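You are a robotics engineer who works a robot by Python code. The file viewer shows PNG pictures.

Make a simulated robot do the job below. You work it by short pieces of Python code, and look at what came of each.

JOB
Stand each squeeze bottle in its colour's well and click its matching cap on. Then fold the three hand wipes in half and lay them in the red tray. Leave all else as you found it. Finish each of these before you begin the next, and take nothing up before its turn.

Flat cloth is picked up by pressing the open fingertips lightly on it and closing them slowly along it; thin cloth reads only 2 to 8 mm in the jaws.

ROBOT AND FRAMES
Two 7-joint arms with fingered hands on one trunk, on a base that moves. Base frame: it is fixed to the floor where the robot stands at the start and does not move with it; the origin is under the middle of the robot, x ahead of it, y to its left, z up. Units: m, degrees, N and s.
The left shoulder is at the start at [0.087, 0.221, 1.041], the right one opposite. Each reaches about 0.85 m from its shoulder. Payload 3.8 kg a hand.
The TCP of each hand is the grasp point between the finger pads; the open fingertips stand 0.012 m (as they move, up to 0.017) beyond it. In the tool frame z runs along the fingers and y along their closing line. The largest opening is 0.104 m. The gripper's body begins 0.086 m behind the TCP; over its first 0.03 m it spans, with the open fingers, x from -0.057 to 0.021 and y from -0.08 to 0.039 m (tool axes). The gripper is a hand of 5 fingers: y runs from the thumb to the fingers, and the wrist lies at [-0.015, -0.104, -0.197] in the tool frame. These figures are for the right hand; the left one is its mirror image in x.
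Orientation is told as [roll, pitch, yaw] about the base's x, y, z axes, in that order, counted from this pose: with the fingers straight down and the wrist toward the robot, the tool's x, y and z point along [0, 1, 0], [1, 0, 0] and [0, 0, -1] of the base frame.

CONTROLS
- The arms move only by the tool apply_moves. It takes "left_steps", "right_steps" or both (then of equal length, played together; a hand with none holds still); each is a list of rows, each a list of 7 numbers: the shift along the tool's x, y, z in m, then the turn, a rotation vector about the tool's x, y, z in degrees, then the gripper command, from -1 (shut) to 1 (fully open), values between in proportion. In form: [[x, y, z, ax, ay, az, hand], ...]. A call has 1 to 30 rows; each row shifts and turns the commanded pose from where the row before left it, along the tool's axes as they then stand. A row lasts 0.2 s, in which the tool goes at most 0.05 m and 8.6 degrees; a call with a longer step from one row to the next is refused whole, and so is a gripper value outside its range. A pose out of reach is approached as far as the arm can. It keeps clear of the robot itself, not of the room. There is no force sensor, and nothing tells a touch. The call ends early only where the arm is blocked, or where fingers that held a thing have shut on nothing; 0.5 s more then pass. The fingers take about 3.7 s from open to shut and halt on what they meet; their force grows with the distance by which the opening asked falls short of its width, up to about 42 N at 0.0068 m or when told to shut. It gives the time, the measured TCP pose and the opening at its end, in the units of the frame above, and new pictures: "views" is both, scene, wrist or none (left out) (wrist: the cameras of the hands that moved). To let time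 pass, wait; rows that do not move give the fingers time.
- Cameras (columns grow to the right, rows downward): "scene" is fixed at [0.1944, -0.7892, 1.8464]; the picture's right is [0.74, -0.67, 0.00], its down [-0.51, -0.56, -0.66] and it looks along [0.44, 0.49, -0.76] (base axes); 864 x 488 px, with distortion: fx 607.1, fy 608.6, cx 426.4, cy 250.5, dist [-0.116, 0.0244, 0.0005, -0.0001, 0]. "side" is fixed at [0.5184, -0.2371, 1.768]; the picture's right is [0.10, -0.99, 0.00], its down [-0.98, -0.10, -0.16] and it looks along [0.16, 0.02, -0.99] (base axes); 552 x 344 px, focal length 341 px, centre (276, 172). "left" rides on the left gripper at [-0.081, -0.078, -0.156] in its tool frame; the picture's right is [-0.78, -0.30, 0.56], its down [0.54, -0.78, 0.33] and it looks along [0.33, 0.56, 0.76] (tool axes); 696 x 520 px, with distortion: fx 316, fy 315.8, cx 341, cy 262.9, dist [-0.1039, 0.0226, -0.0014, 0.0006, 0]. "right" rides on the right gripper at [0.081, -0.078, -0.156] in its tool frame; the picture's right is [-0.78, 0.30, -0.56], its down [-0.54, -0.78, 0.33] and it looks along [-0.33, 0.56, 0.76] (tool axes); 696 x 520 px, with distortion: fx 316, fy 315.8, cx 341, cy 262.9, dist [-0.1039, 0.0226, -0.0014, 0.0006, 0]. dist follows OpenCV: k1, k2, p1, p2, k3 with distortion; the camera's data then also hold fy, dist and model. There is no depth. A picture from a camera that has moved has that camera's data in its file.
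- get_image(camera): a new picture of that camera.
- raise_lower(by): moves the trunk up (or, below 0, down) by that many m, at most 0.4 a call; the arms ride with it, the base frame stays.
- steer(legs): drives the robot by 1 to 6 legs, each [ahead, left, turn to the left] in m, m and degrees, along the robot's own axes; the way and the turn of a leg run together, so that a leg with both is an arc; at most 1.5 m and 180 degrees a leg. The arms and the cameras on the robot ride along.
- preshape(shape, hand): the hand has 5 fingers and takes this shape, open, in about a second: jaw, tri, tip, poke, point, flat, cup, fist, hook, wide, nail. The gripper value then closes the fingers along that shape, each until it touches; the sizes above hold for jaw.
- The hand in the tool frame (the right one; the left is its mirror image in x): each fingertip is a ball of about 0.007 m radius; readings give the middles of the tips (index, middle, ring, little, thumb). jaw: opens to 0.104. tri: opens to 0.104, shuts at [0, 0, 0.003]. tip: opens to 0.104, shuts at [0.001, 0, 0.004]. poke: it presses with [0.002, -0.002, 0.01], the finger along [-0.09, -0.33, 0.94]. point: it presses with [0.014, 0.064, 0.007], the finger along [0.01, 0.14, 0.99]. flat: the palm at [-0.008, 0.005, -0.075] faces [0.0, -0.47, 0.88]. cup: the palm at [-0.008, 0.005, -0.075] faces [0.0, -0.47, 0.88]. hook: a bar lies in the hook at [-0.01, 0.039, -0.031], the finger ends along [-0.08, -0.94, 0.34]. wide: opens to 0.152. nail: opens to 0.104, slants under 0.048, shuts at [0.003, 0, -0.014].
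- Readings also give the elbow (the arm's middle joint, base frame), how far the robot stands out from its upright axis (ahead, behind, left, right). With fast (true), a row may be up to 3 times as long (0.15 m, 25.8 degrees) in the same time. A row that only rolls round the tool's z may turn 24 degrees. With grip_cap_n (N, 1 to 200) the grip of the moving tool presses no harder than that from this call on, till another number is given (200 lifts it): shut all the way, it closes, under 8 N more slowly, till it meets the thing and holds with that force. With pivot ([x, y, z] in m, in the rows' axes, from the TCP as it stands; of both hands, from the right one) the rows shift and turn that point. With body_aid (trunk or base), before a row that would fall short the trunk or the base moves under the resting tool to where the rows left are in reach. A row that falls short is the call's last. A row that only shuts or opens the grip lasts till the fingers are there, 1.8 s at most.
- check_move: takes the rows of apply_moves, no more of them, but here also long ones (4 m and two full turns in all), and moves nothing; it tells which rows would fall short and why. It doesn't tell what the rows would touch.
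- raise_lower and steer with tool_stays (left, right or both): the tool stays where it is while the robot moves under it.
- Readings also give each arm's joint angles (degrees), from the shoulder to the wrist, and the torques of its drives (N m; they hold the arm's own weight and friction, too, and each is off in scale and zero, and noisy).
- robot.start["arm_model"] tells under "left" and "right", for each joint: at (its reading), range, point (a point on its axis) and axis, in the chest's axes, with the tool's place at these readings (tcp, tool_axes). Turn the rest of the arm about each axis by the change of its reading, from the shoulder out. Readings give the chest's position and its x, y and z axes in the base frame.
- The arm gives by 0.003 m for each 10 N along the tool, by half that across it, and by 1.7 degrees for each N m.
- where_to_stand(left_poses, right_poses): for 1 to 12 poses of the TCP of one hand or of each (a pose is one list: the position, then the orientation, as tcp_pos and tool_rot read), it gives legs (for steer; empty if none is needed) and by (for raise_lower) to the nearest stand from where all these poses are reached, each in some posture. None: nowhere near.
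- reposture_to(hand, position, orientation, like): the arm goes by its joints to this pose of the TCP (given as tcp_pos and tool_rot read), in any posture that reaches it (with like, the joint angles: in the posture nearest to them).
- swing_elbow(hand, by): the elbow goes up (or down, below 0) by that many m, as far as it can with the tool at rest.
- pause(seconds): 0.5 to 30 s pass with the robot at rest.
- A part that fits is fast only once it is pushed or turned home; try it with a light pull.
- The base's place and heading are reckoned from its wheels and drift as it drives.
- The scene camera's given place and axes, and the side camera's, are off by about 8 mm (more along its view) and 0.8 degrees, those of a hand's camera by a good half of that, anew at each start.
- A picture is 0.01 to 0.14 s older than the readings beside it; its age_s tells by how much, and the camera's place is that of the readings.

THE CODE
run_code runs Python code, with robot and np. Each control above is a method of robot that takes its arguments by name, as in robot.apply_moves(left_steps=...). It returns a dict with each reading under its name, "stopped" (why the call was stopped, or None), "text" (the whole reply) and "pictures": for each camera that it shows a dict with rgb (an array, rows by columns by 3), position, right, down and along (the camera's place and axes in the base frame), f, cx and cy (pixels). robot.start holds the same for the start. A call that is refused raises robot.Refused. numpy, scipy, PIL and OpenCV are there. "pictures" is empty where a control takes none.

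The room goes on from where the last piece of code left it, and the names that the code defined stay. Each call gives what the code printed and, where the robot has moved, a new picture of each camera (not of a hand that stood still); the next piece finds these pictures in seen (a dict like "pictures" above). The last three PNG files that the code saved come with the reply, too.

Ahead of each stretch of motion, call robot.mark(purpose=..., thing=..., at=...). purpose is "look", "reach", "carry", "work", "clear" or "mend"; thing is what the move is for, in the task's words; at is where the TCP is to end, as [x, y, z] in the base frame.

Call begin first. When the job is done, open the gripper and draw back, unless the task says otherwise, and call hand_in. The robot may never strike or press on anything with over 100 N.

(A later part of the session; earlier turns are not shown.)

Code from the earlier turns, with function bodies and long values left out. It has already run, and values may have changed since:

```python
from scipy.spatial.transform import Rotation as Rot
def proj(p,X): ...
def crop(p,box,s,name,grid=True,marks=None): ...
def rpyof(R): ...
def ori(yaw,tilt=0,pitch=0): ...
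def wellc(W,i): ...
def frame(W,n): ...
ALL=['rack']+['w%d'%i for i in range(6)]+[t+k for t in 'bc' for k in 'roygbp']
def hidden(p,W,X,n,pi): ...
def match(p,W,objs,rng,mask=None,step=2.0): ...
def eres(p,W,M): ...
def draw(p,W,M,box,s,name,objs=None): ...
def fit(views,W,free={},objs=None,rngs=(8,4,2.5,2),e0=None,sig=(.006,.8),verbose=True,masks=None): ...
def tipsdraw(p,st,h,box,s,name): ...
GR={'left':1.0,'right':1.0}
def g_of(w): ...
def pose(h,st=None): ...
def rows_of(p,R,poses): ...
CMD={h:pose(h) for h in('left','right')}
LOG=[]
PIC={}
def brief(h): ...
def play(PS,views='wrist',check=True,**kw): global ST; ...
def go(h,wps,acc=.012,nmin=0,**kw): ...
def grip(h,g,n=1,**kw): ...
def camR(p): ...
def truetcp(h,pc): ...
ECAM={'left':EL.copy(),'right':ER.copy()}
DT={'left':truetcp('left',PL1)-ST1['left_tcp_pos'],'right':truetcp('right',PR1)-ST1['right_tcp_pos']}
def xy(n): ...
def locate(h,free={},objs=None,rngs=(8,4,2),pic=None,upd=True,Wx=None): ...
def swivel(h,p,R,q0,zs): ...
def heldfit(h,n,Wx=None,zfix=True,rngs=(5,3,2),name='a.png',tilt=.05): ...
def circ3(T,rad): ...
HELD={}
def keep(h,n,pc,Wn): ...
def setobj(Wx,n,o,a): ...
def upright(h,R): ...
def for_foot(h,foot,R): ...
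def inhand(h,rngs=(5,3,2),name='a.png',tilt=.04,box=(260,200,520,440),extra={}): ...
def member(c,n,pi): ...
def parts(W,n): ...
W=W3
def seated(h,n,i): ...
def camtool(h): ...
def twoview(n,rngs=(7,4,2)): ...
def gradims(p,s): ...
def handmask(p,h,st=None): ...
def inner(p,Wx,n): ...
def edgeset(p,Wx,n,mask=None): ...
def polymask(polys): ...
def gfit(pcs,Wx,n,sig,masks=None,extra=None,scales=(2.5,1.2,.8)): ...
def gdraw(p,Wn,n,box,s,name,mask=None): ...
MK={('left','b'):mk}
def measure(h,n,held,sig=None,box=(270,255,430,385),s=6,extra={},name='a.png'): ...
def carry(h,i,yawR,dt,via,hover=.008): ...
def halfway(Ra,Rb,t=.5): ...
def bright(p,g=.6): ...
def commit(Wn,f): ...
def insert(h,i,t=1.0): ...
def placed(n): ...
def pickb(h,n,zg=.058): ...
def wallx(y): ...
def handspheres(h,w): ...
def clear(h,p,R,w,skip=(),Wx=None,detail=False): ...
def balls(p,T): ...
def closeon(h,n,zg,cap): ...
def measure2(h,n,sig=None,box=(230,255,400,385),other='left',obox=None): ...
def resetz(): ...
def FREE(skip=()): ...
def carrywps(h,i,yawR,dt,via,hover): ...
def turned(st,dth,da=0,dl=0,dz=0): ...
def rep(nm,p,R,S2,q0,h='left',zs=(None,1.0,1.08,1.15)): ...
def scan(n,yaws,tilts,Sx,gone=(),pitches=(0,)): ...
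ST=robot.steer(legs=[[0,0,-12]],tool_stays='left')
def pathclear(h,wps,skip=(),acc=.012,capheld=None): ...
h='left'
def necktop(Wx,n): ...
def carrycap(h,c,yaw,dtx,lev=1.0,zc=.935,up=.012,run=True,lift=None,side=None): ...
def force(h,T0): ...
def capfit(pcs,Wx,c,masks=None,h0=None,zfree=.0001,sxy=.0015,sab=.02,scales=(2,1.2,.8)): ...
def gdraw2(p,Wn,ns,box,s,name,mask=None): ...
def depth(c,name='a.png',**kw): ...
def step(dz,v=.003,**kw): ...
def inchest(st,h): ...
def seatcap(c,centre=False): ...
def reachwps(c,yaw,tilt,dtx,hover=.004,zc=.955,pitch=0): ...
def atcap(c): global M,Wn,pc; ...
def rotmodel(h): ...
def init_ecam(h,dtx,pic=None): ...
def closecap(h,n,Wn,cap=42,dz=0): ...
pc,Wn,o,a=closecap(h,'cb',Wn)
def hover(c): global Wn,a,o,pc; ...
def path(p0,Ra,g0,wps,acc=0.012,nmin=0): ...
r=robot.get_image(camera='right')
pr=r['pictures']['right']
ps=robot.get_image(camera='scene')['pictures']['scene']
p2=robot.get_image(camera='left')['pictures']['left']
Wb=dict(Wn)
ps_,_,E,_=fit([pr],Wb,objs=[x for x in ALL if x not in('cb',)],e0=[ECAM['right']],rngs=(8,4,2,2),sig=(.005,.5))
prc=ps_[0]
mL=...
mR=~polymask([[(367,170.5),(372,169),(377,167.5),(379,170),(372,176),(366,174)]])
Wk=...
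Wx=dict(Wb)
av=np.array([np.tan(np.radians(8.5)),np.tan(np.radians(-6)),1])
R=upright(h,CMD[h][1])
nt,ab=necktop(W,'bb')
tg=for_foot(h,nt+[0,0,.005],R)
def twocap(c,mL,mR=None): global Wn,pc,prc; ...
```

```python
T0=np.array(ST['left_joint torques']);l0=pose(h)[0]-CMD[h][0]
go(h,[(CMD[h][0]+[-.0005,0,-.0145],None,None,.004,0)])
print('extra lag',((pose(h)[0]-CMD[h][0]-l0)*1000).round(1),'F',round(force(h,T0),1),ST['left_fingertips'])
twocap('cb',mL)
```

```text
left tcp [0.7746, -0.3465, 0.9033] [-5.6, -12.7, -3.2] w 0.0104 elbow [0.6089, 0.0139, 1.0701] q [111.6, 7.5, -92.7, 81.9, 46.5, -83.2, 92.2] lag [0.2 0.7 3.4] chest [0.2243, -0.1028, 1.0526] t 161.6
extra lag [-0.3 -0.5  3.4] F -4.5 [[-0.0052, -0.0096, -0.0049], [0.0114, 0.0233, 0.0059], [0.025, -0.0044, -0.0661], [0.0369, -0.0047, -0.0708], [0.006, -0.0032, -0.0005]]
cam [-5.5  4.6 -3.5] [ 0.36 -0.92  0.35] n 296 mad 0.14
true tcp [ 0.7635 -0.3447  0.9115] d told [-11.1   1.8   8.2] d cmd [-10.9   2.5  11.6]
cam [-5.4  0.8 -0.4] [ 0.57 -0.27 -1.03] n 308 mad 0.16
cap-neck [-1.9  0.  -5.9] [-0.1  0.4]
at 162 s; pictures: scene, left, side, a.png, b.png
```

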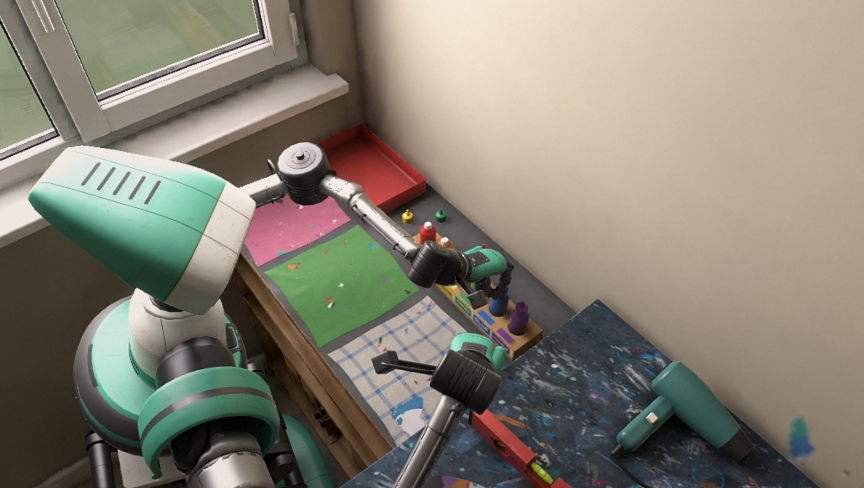

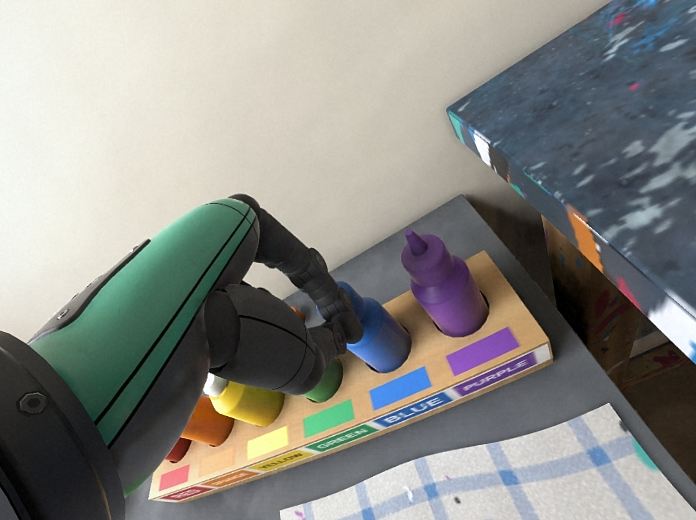

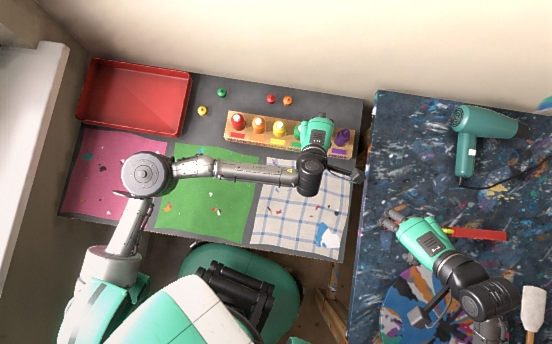

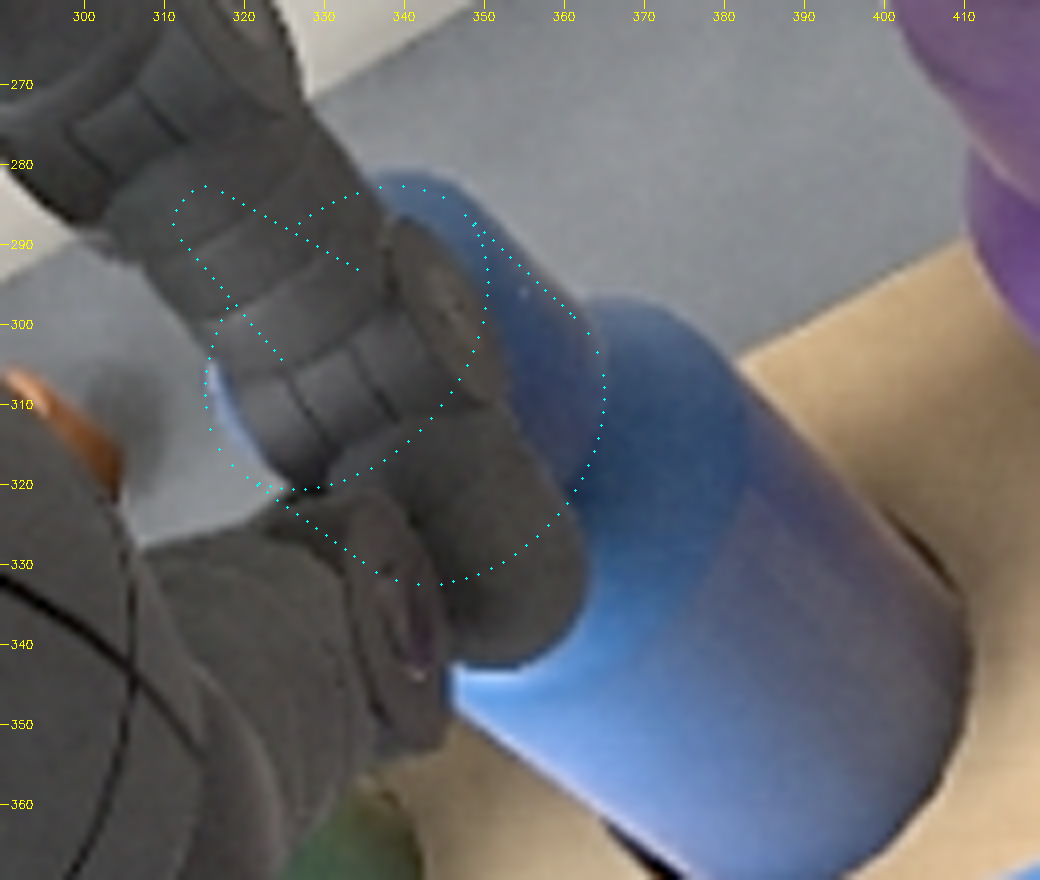

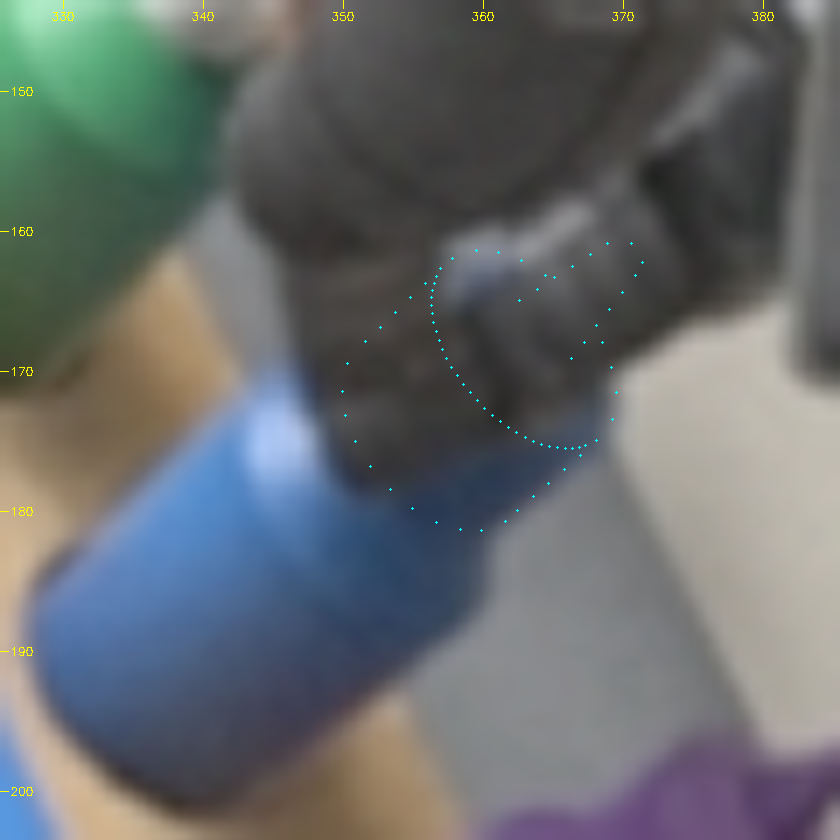

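```python
P0c=CMD[h][0].copy();z0=pose(h)[0].copy()
robot.mark(purpose='work',thing='blue cap',at=[float(v) for v in P0c+[0,0,-.004]])
step(-.011,v=.004)
def depth(c,name='a.png',mask=None,Wx=None,**kw):
    b='b'+c[1];Wx=Wx or W;mask=MK[('left','cb')] if mask is None else mask
    ps,_,E,_=fit([PIC[h]],Wx,objs=[x for x in ALL if x not in(c,b)],e0=[ECAM[h]],rngs=(4,2),sig=(.002,.3),verbose=False)
    kw={**dict(sxy=.002,sab=.03,scales=(3,2,1.2,.8)),**kw}
    Wc,d=capfit(ps,Wx,c,[mask],**kw);gdraw2(ps[0],Wc,[b,c],(290,270,440,380),7,name,mask);return Wc,d,ps[0]
mB=polymask([[(290,250),(330,270),(340,284),(352,297),(356,312),(365,330),(363,340),(347,346),(345,400),(280,400)]])
Wc,d,pc=depth('cb',mask=mB)
```

```text
left tcp [0.7735, -0.3437, 0.8955] [-5.5, -12.9, -3.1] w 0.0011 elbow [0.6102, 0.0151, 1.0651] q [110.8, 7.7, -93.1, 82.4, 45.5, -83.2, 92.8] lag [-0.9  3.5  6.6] chest [0.2235, -0.1017, 1.0526] t 162.7
  cmd -11.0 moved [-1.1  2.8 -7.8] F -7.6 [13.94, -1.42, 5.28, -0.25, 0.04, 1.05, 0.03] [[-0.0068, -0.0065, -0.0009], [0.01, 0.0081, 0.003], [0.0029, 0.0032, -0.0012]]
cb cap bottom above foot 80.3 mm z 0.9007 bottle xy [ 0.7748 -0.3428] dz -0.0 tilt [2.6 1.7]
at 163 s; pictures: scene, left, side, a.png
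```

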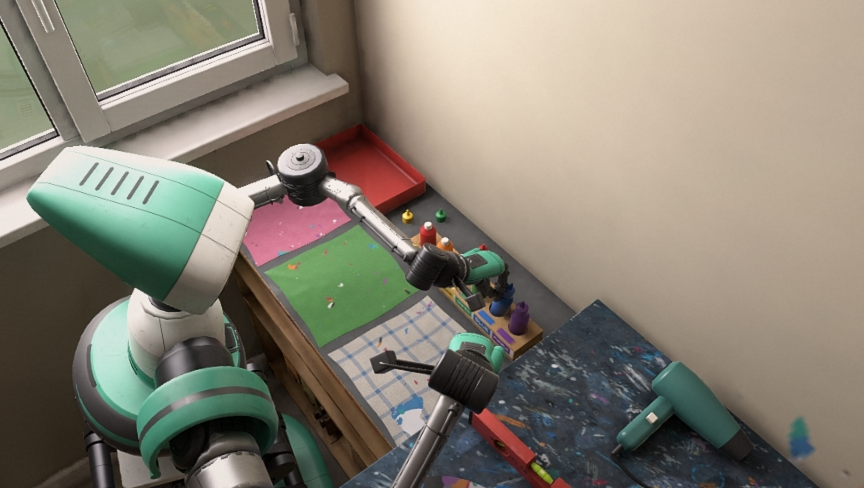

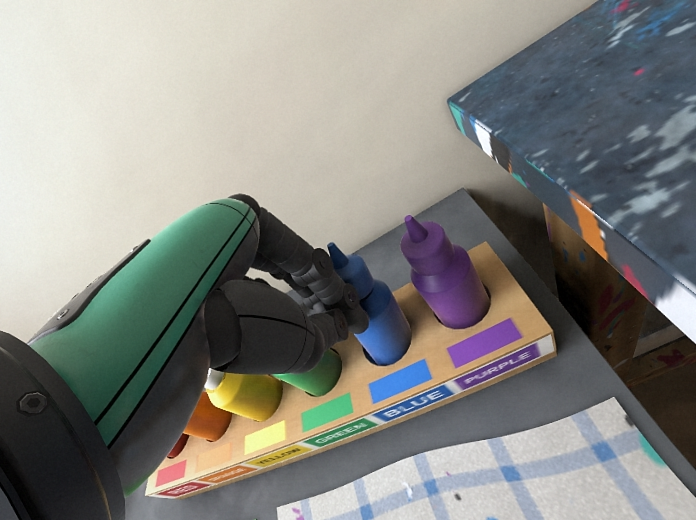

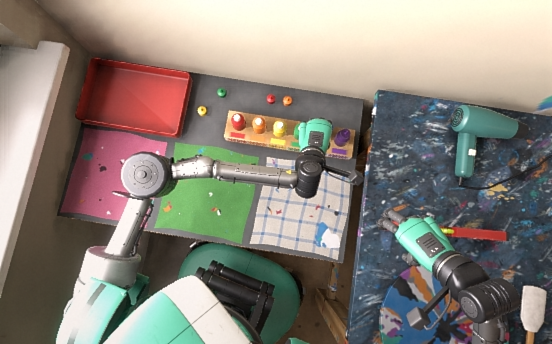

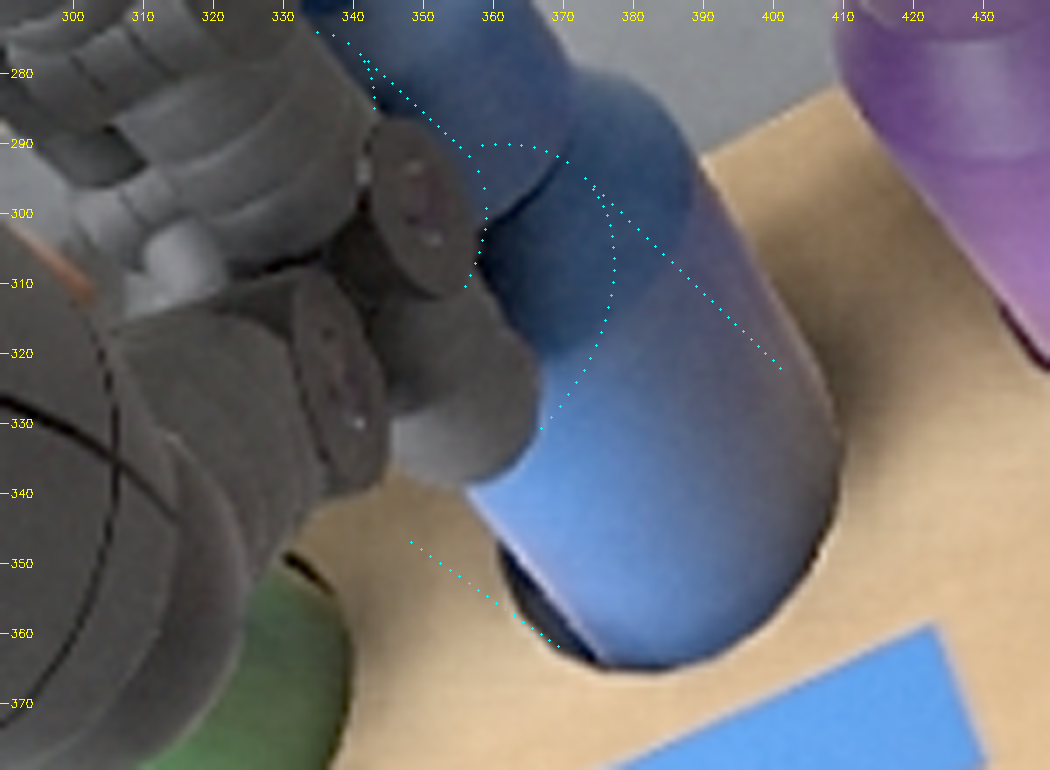

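```python
pc,Wn,M=locate(h,objs=[x for x in ALL if x not in('cb','bb')],free=dict(rx=.003,ry=.003,ra=.015),upd=False);print('rack',Wn['rx'],Wn['ry'],np.degrees(Wn['ra']),'was',W['rx'],W['ry'],np.degrees(W['ra']))
pr=robot.get_image(camera='right')['pictures']['right']
ps_,Wr,E,_=fit([pr],W,free=dict(rx=.003,ry=.003,ra=.015),objs=[x for x in ALL if x not in('cb','bb')],e0=[ECAM['right']],rngs=(4,2),sig=(.001,.1));prc=ps_[0];print('rack by right cam',Wr['rx'],Wr['ry'],np.degrees(Wr['ra']))
Wx=dict(Wn);Wx['bbx']+=.007;Wx['bby']-=.008;Wx['bba']=.12;Wx['bbb']=-.12
mB=polymask([[(290,240),(325,262),(335,275),(346,286),(358,300),(360,312),(369,325),(366,338),(350,342),(345,400),(280,400)]])
Wc,d=capfit([pc],Wx,'cb',[mB],sxy=.003,sab=.06,zfree=.001,scales=(4,3,2,1.2,.8));gdraw2(pc,Wc,['bb','cb'],(290,230,440,380),6,'a.png',mB)
gdraw2(prc,Wc,['bb','cb'],(310,140,400,230),10,'b.png')
print('well',wellc(Wn,4),'foot',frame(Wc,'bb')[0],'cap',frame(Wc,'cb')[0],'tool',(CMD[h][1].T@(frame(Wc,'cb')[0]-truetcp(h,pc))*1000).round(1))
```

```text
cam [-5.3  4.6 -3.6] [ 0.41 -0.99  0.37] n 251 mad 0.18
true tcp [ 0.7627 -0.342   0.9036] d told [-10.8   1.7   8.1] d cmd [-11.7   5.2  14.8]
rack 0.7808410046983119 -0.25836968734023213 -3.7318915817028384 was 0.7807815476369188 -0.2581517958599631 -3.7000615671833743
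cam [-4.8  0.4 -0.7] [ 0.64 -0.28 -0.96] n 242 mad 0.13
rack by right cam 0.7814925598502287 -0.25866170430720214 -3.694188447951557
cb cap bottom above foot 81.3 mm z 0.9017 bottle xy [ 0.7788 -0.3502] dz 0.2 tilt [ 8.1 -7.4]
well [ 0.7753 -0.3437  0.8486] foot [ 0.7705 -0.3426  0.8218] cap [ 0.7817 -0.3529  0.9017] tool [-9.1 18.7  7.1]
at 164 s; pictures: a.png, b.png
```

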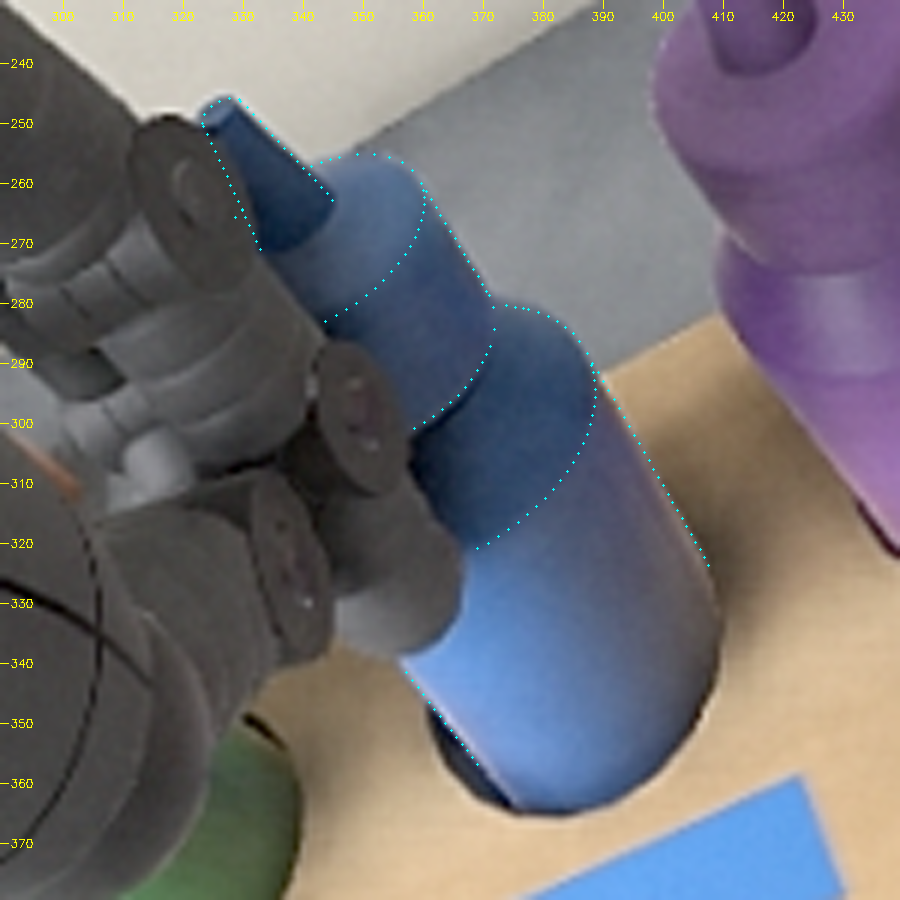

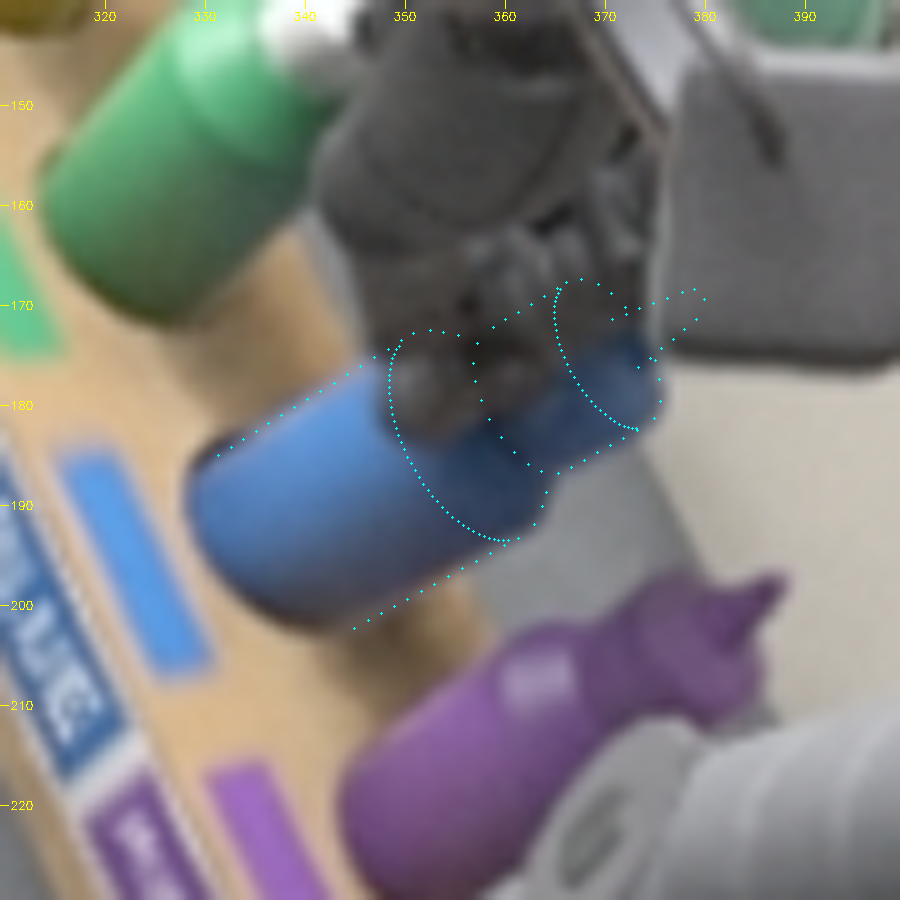

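```python
DT[h]=np.array([-.0105,.0028,.0078]);setobj(W,'bb',np.r_[wellc(W,4)[:2],.8205],np.array([0,0,1.]));setobj(W,'cb',np.r_[wellc(W,4)[:2],.9017],np.array([0,0,1.]))
R=ori(-4);p1=np.array([.751,-.329,.908])-DT[h];p2=np.array([.757,-.333,.951])-DT[h];p3=np.r_[xy('cb'),.951]-DT[h]
robot.mark(purpose='mend',thing='blue cap',at=[float(v) for v in p3])
wps=[(p1,None,None,.008,.006),(p2,halfway(CMD[h][1],R,.7),None,.02,.008),(p3,R,g_of(.042),.012,0)]
P=pathclear(h,wps);P.append(P[-1])
play({h:P},grip_cap_n=28)
init_ecam(h,DT[h]);pc,Wn,M=locate(h,objs=[x for x in ALL if x not in('cb','bb')])
Wc,d=capfit([pc],W,'cb',[None],sxy=.003,sab=.05,h0=.081,scales=(4,3,2,1.2,.8));gdraw2(pc,Wc,['bb','cb'],(320,270,470,400),6,'a.png')
```

```text
8 rows; clear [('cb', -18.3), ('bb', -11.6), ('bg', 19.8), ('bp', 28.1), ('cp', 41.8)]
STOPPED stopped in row 2 (left hand): the held thing left the tool; the commanded pose is now the measured one
left tcp [0.7707, -0.3415, 0.8936] [-5.5, -12.8, -3.3] w 0.0007 elbow [0.611, 0.0198, 1.0649] q [110.8, 8.7, -93.0, 84.3, 45.4, -83.7, 93.4] lag [0. 0. 0.] chest [0.2252, -0.1032, 1.0522] t 164.3
cam [-5.4  3.6 -4.2] [ 0.69 -0.92  0.46] n 261 mad 0.31
true tcp [ 0.7595 -0.34    0.9015] d told [-11.2   1.5   7.9] d cmd [-11.2   1.5   7.9]
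cb cap bottom above foot 94.3 mm z 0.9148 bottle xy [ 0.7728 -0.3496] dz 0.0 tilt [ 1.4 -3. ]
at 164 s; pictures: scene, left, side, a.png
```

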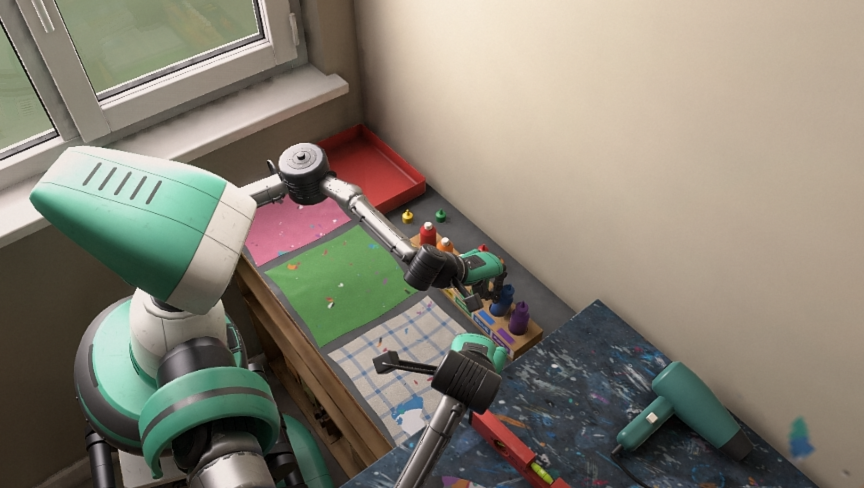

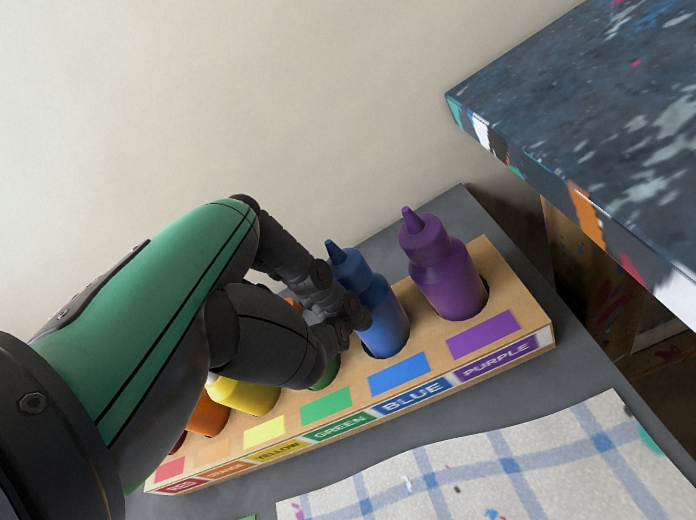

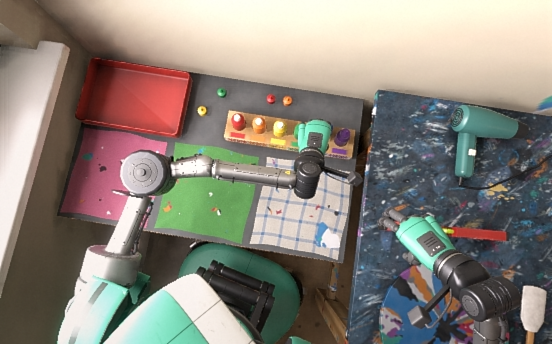

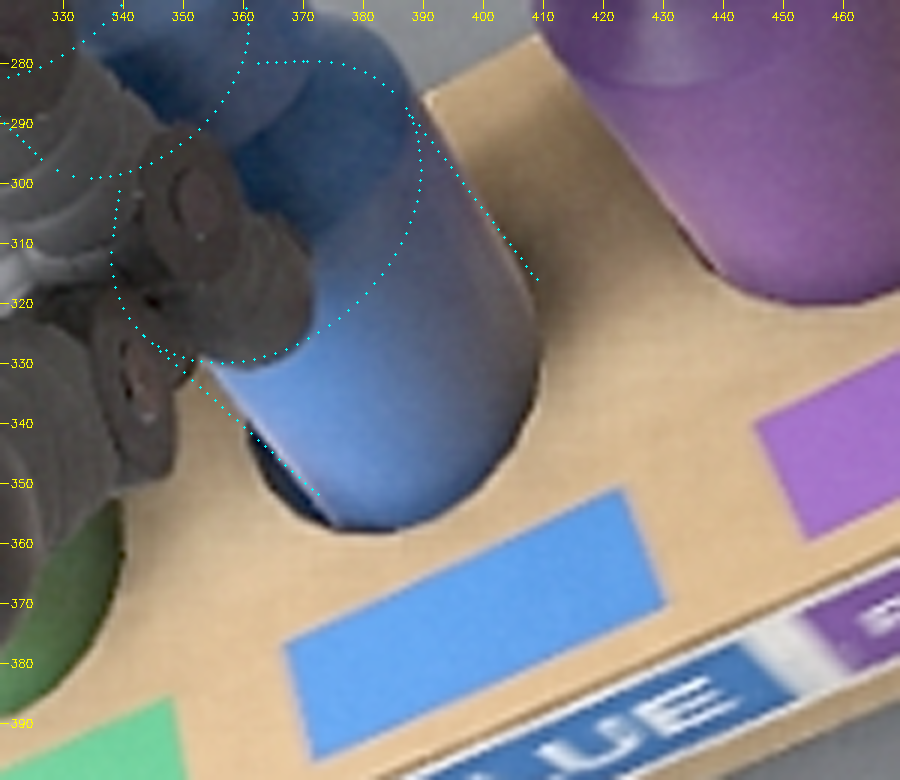

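```python
GR[h]=-1.;DT[h]=np.array([-.0105,.0028,.0078]);LOG.pop()
P=path(*CMD[h],GR[h],wps);P.append(P[-1])
play({h:P})
init_ecam(h,DT[h]);pc,Wn,M=locate(h,objs=[x for x in ALL if x not in('cb','bb')])
Wc,d=capfit([pc],W,'cb',[None],sxy=.003,sab=.05,h0=.081,scales=(4,3,2,1.2,.8));gdraw2(pc,Wc,['bb','cb'],(320,270,470,400),6,'a.png')
```

```text
left tcp [0.7851, -0.346, 0.9433] [-0.2, -0.1, -4.0] w 0.0418 elbow [0.595, -0.02, 1.087] q [114.3, 0.2, -85.2, 62.4, 59.8, -88.2, 73.1] lag [-0.7  0.3  0.1] chest [0.2248, -0.1031, 1.0524] t 167.2
cam [-8.4  4.2 -6.3] [ 0.97 -1.19  0.38] n 331 mad 0.3
true tcp [ 0.7739 -0.3445  0.95  ] d told [-11.2   1.5   6.7] d cmd [-11.8   1.8   6.8]
cb cap bottom above foot 87.2 mm z 0.9075 bottle xy [ 0.7721 -0.3478] dz 0.0 tilt [6.3 3.2]
at 167 s; pictures: scene, left, side, a.png
```

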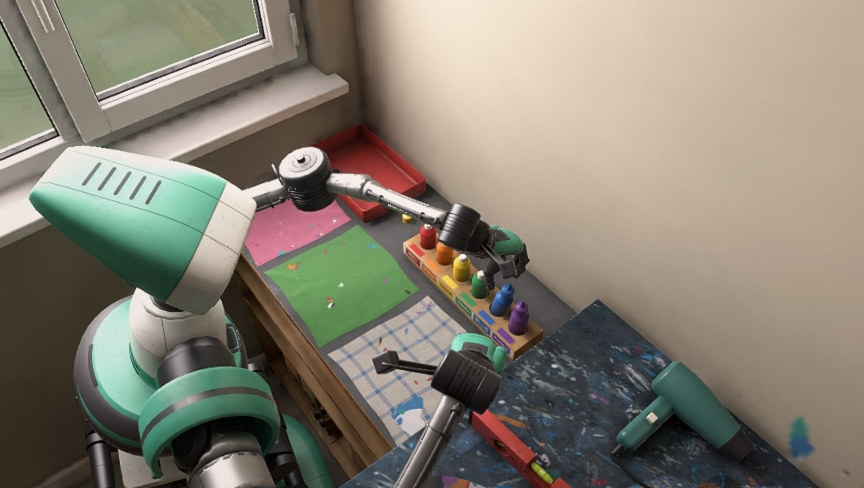

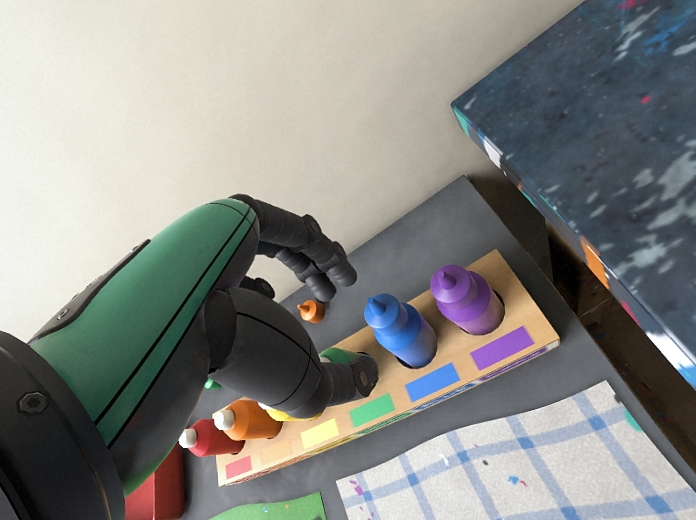

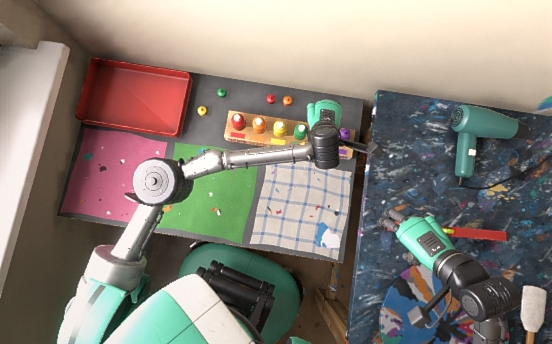

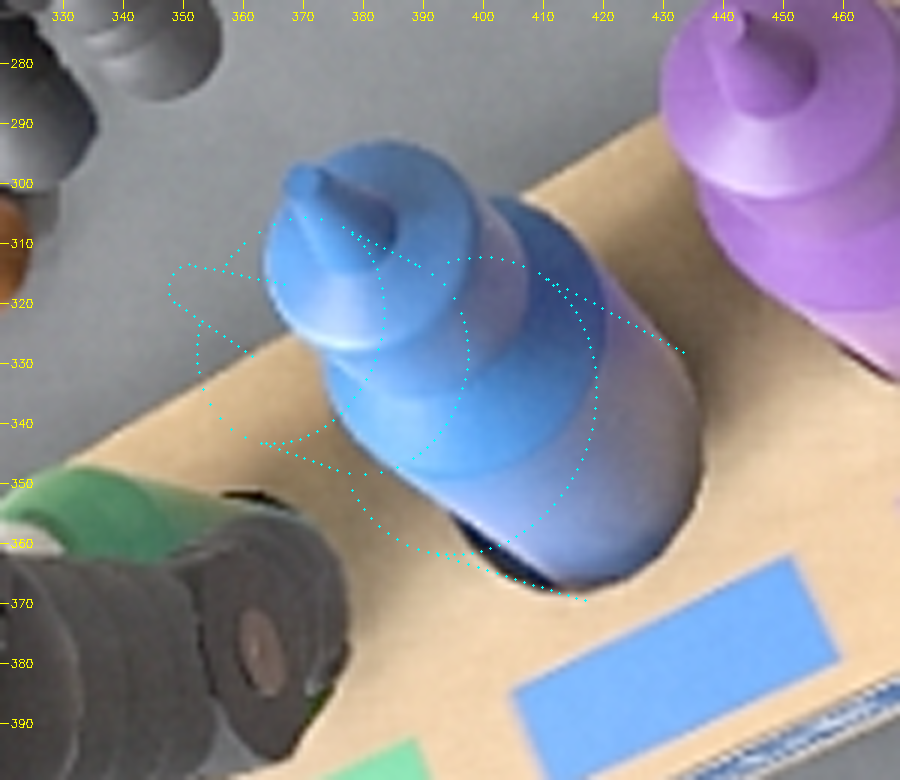

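```python
Wx=dict(W);Wx['bbx']+=.004;Wx['bby']-=.006;Wx['bba']=.14;Wx['bbb']=-.12
pr=robot.get_image(camera='right')['pictures']['right'];prc=fit([pr],W,objs=[x for x in ALL if x not in('cb','bb')],e0=[ECAM['right']],rngs=(4,2),sig=(.003,.4))[0][0]
Wc,d=capfit([pc,prc],Wx,'cb',[None,None],sxy=.003,sab=.05,h0=.081,zfree=.0015,scales=(3,2,1.2,.8));gdraw2(pc,Wc,['bb','cb'],(320,270,470,400),6,'a.png');gdraw2(prc,Wc,['bb','cb'],(310,140,400,230),10,'b.png')
o,_,_,a=frame(Wc,'cb');fo=frame(Wc,'bb')[0];print('well',wellc(W,4),'foot',fo,'at rim',fo+a*(W['zr']-fo[2])/a[2],'cap',o,a)
```

```text
cam [-6.2  1.1 -0.3] [ 0.63 -0.26 -1.1 ] n 347 mad 0.19
cb cap bottom above foot 80.1 mm z 0.9011 bottle xy [ 0.779  -0.3503] dz 0.8 tilt [ 6.6 -7.6]
well [ 0.7753 -0.3435  0.8486] foot [ 0.7722 -0.3424  0.8222] at rim [ 0.7752 -0.3459  0.8486] cap [ 0.7812 -0.3529  0.9011] [ 0.1128 -0.1314  0.9849]
at 167 s; pictures: a.png, b.png
```

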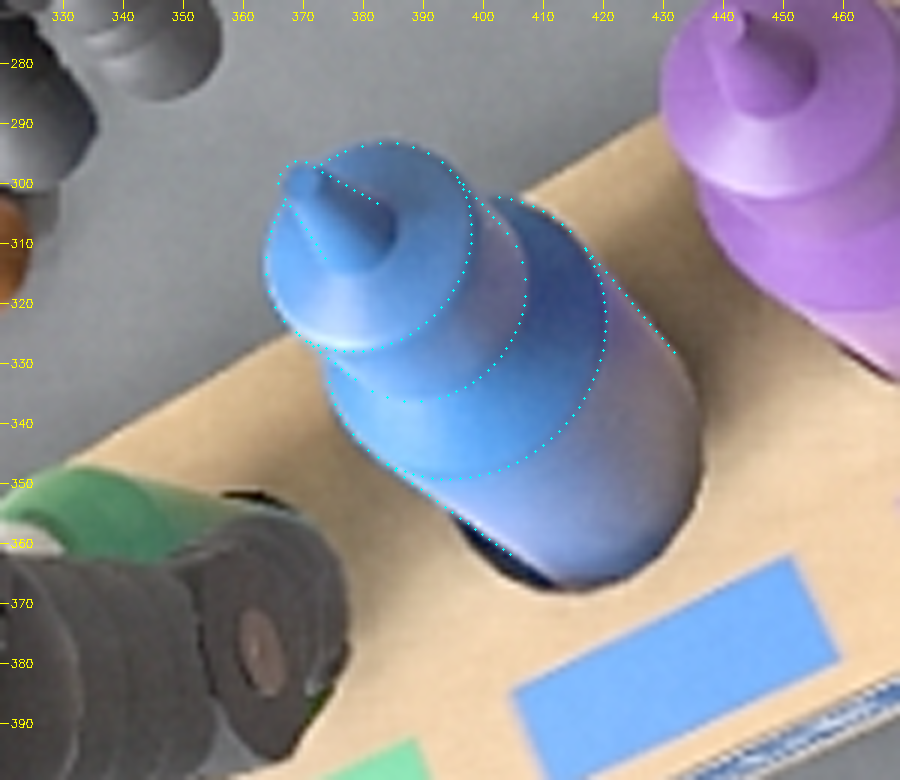

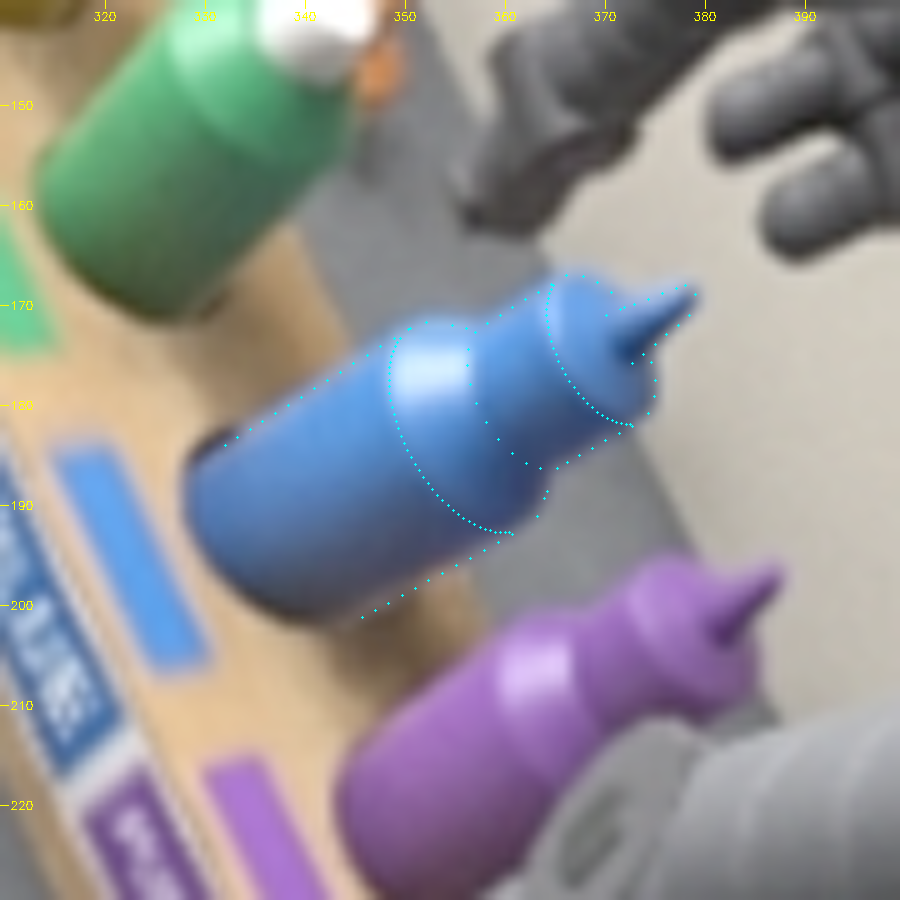

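```python
v=np.cross([0,0,1],a);Rt_=Rot.from_rotvec(v/np.linalg.norm(v)*np.arcsin(np.linalg.norm(v))*.85).as_matrix();R=Rt_@ori(-4)
DT[h]=np.array([-.0108,.0025,.0075]);tg=o+a*.0135-DT[h]
for k in ['bbx','bby','bbz','bba','bbb','cbx','cby','cbz','cba','cbb']: W[k]=Wc[k]
wps=[(tg+a*.022,R,g_of(.040),.014,.008),(tg,R,g_of(.034),.01,0)];P=pathclear(h,wps)
robot.mark(purpose='mend',thing='blue cap',at=[float(v) for v in tg])
play({h:P+[(tg,R,-1)]},grip_cap_n=22);print([ST['left_fingertips'][i] for i in(0,1,4)])
Wc,d,pc=depth('cb')
```

```text
6 rows; clear [('cb', 4.1), ('bb', 8.4), ('bp', 29.1), ('cp', 29.4)]
left tcp [0.792, -0.357, 0.9069] [6.0, 5.7, -3.8] w 0.0166 elbow [0.571, -0.0712, 1.073] q [111.8, -10.9, -86.1, 42.3, 61.4, -88.1, 62.5] lag [-1.5  0.2  0. ] chest [0.2245, -0.103, 1.0524] t 170.5
[[-0.0105, 0.0135, 0.0032], [0.009, 0.015, 0.0034], [-0.0004, -0.0148, 0.002]]
cb cap bottom above foot 81.7 mm z 0.9027 bottle xy [ 0.7792 -0.3506] dz -0.0 tilt [ 6.9 -6.9]
at 170 s; pictures: scene, left, side, a.png
```

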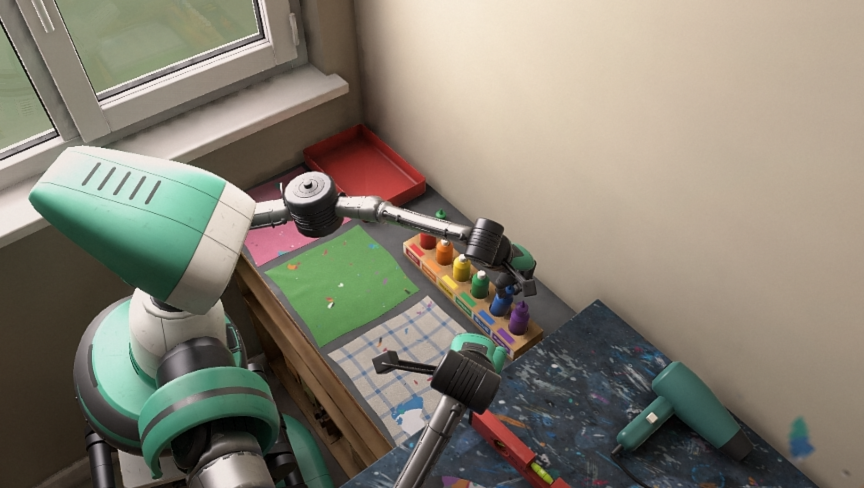

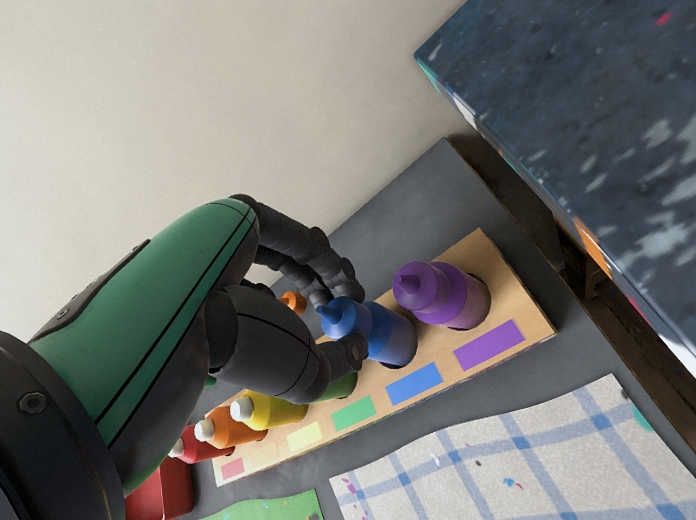

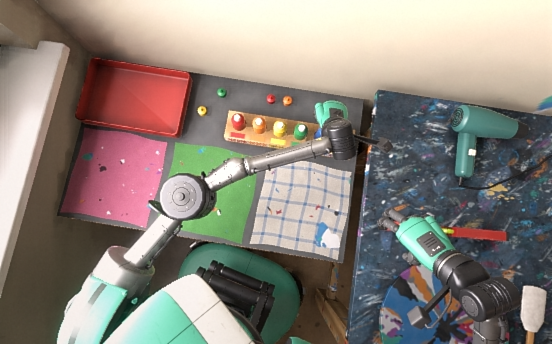

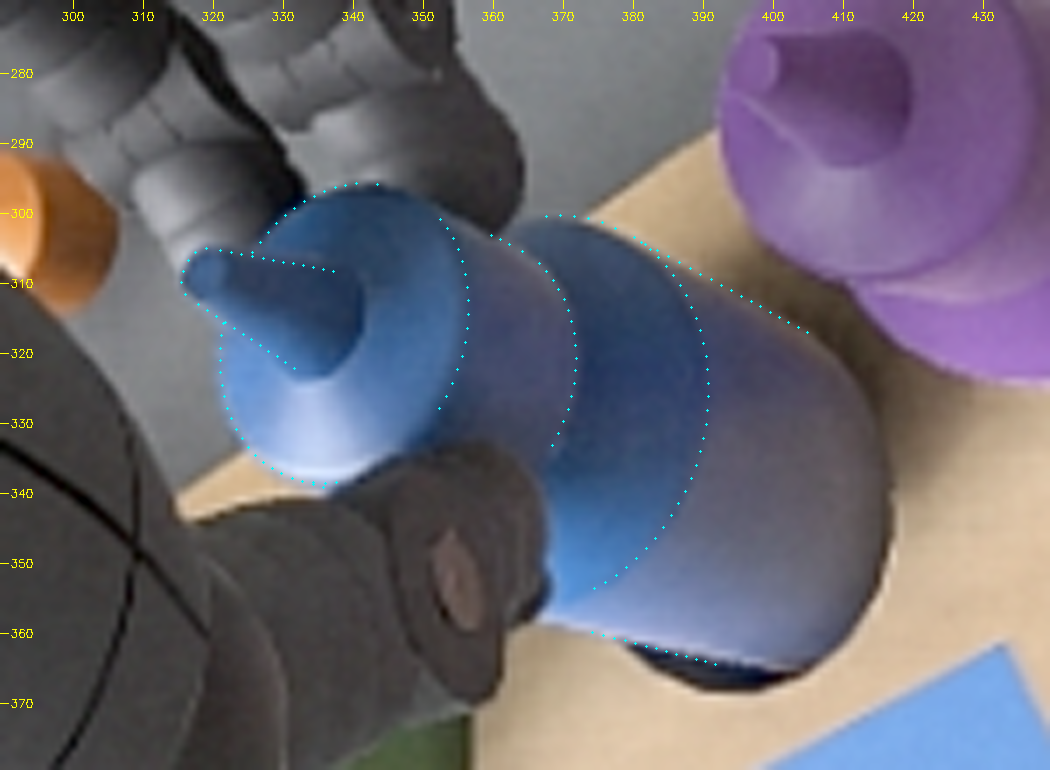

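```python
pc,Wn,M=locate(h,objs=[x for x in ALL if x not in('cb','bb')]);keep(h,'cb',pc,Wc)
R=upright(h,CMD[h][1]);tg=for_foot(h,np.r_[wellc(W,4)[:2],.9012],R)
go(h,[(tg,R,None,.012,0)]);print([ST['left_fingertips'][i] for i in(0,1,4)])
seatcap('cb',True);init_ecam(h,DT[h]);Wc,d,pc=depth('cb',h0=.081,zfree=.0007)
```

```text
cam [-8.8  6.3 -5.1] [ 0.91 -1.17  0.28] n 339 mad 0.3
true tcp [ 0.7816 -0.3549  0.9144] d told [-10.4   2.1   7.5] d cmd [-11.9   2.4   7.5]
left tcp [0.7854, -0.3467, 0.9067] [-0.4, -1.5, -3.9] w 0.0163 elbow [0.6, -0.014, 1.073] q [111.8, 1.7, -88.7, 66.1, 57.6, -85.2, 77.5] lag [-0.2 -0.6  1.3] chest [0.2247, -0.1031, 1.0525] t 171.8
[[-0.0096, 0.0142, 0.0041], [0.0084, 0.0164, 0.0031], [-0.0005, -0.0135, 0.0016]]
cb cap bottom above foot 81.4 mm z 0.9021 bottle xy [ 0.776  -0.3449] dz 0.2 tilt [ 1.6 -0. ]
at 172 s; pictures: scene, left, side, a.png
```

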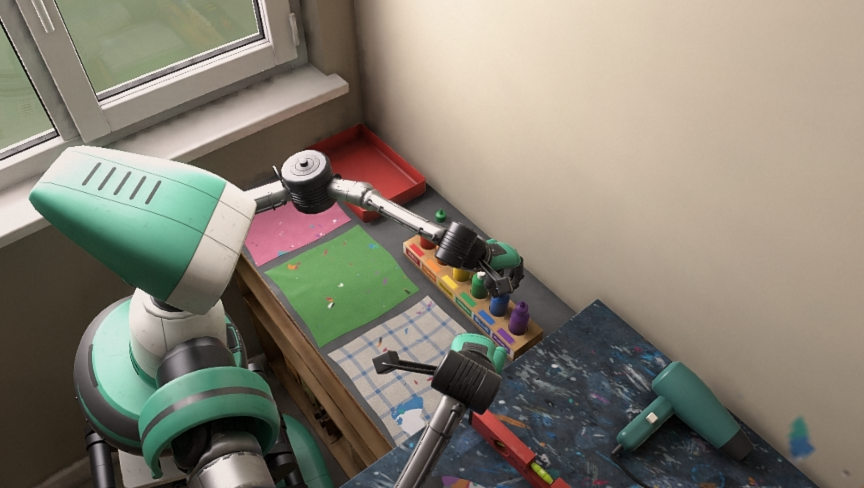

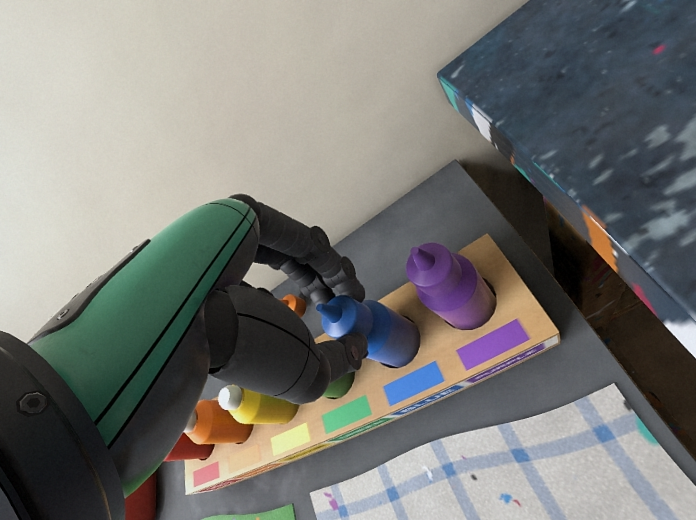

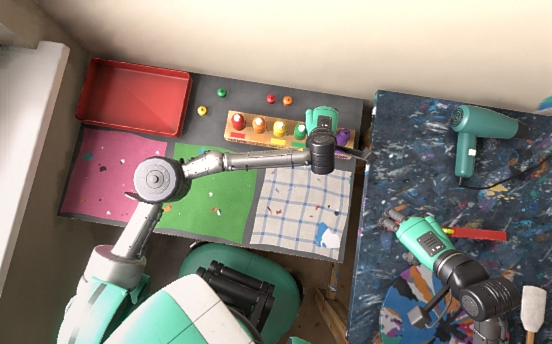

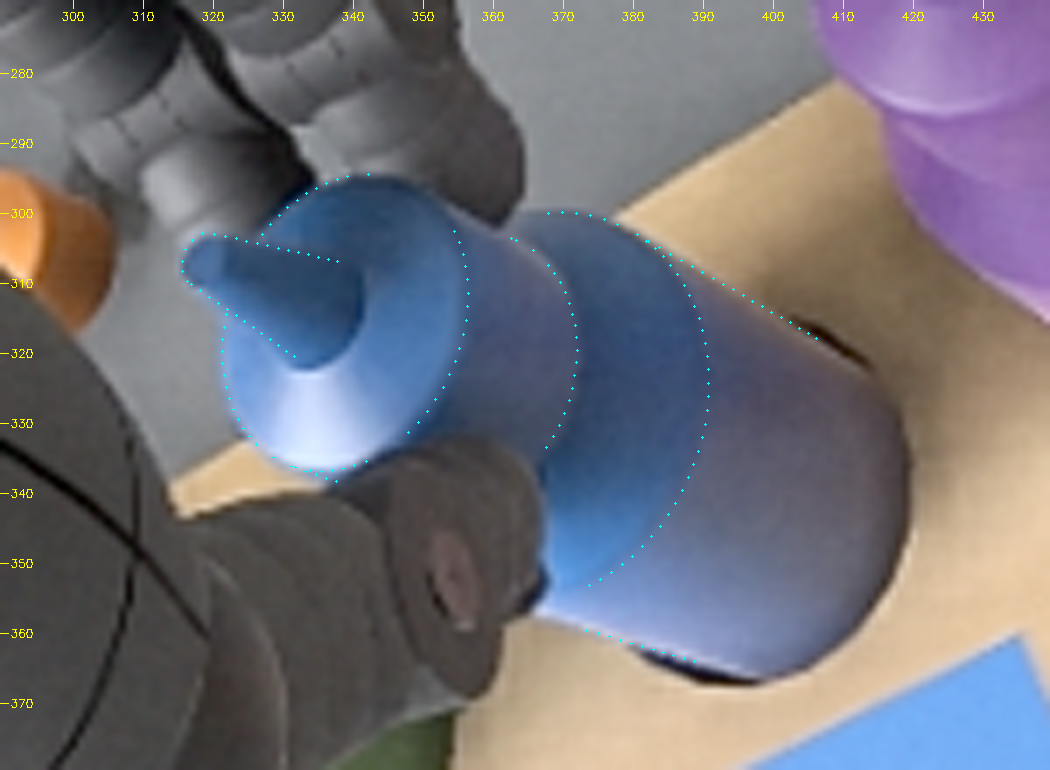

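```python
P0c=CMD[h][0]+[-.0012,.001,0];z0=pose(h)[0].copy();T0=np.array(ST['left_joint torques'])
robot.mark(purpose='work',thing='blue cap',at=[float(v) for v in P0c+[0,0,-.003]])
step(-.019,v=.005,grip_cap_n=28);Wc,d,pc=depth('cb',h0=.080)
```

```text
left tcp [0.784, -0.3452, 0.9013] [-0.9, -2.2, -3.8] w 0.0166 elbow [0.601, -0.011, 1.068] q [110.8, 2.3, -88.8, 67.1, 56.3, -84.6, 78.5] lag [-0.4 -0.1 14.9] chest [0.2221, -0.1019, 1.053] t 173.1
  cmd -19.0 moved [-1.4  1.5 -5.4] F -24.4 [3.61, -1.09, -0.73, 1.17, 2.21, -0.92, -0.32] [[-0.009, 0.0148, 0.0045], [0.0087, 0.0145, 0.0028], [-0.0012, -0.0136, 0.002]]
cb cap bottom above foot 79.5 mm z 0.9 bottle xy [ 0.7751 -0.3444] dz -0.0 tilt [ 0.8 -0. ]
at 173 s; pictures: scene, left, side, a.png
```

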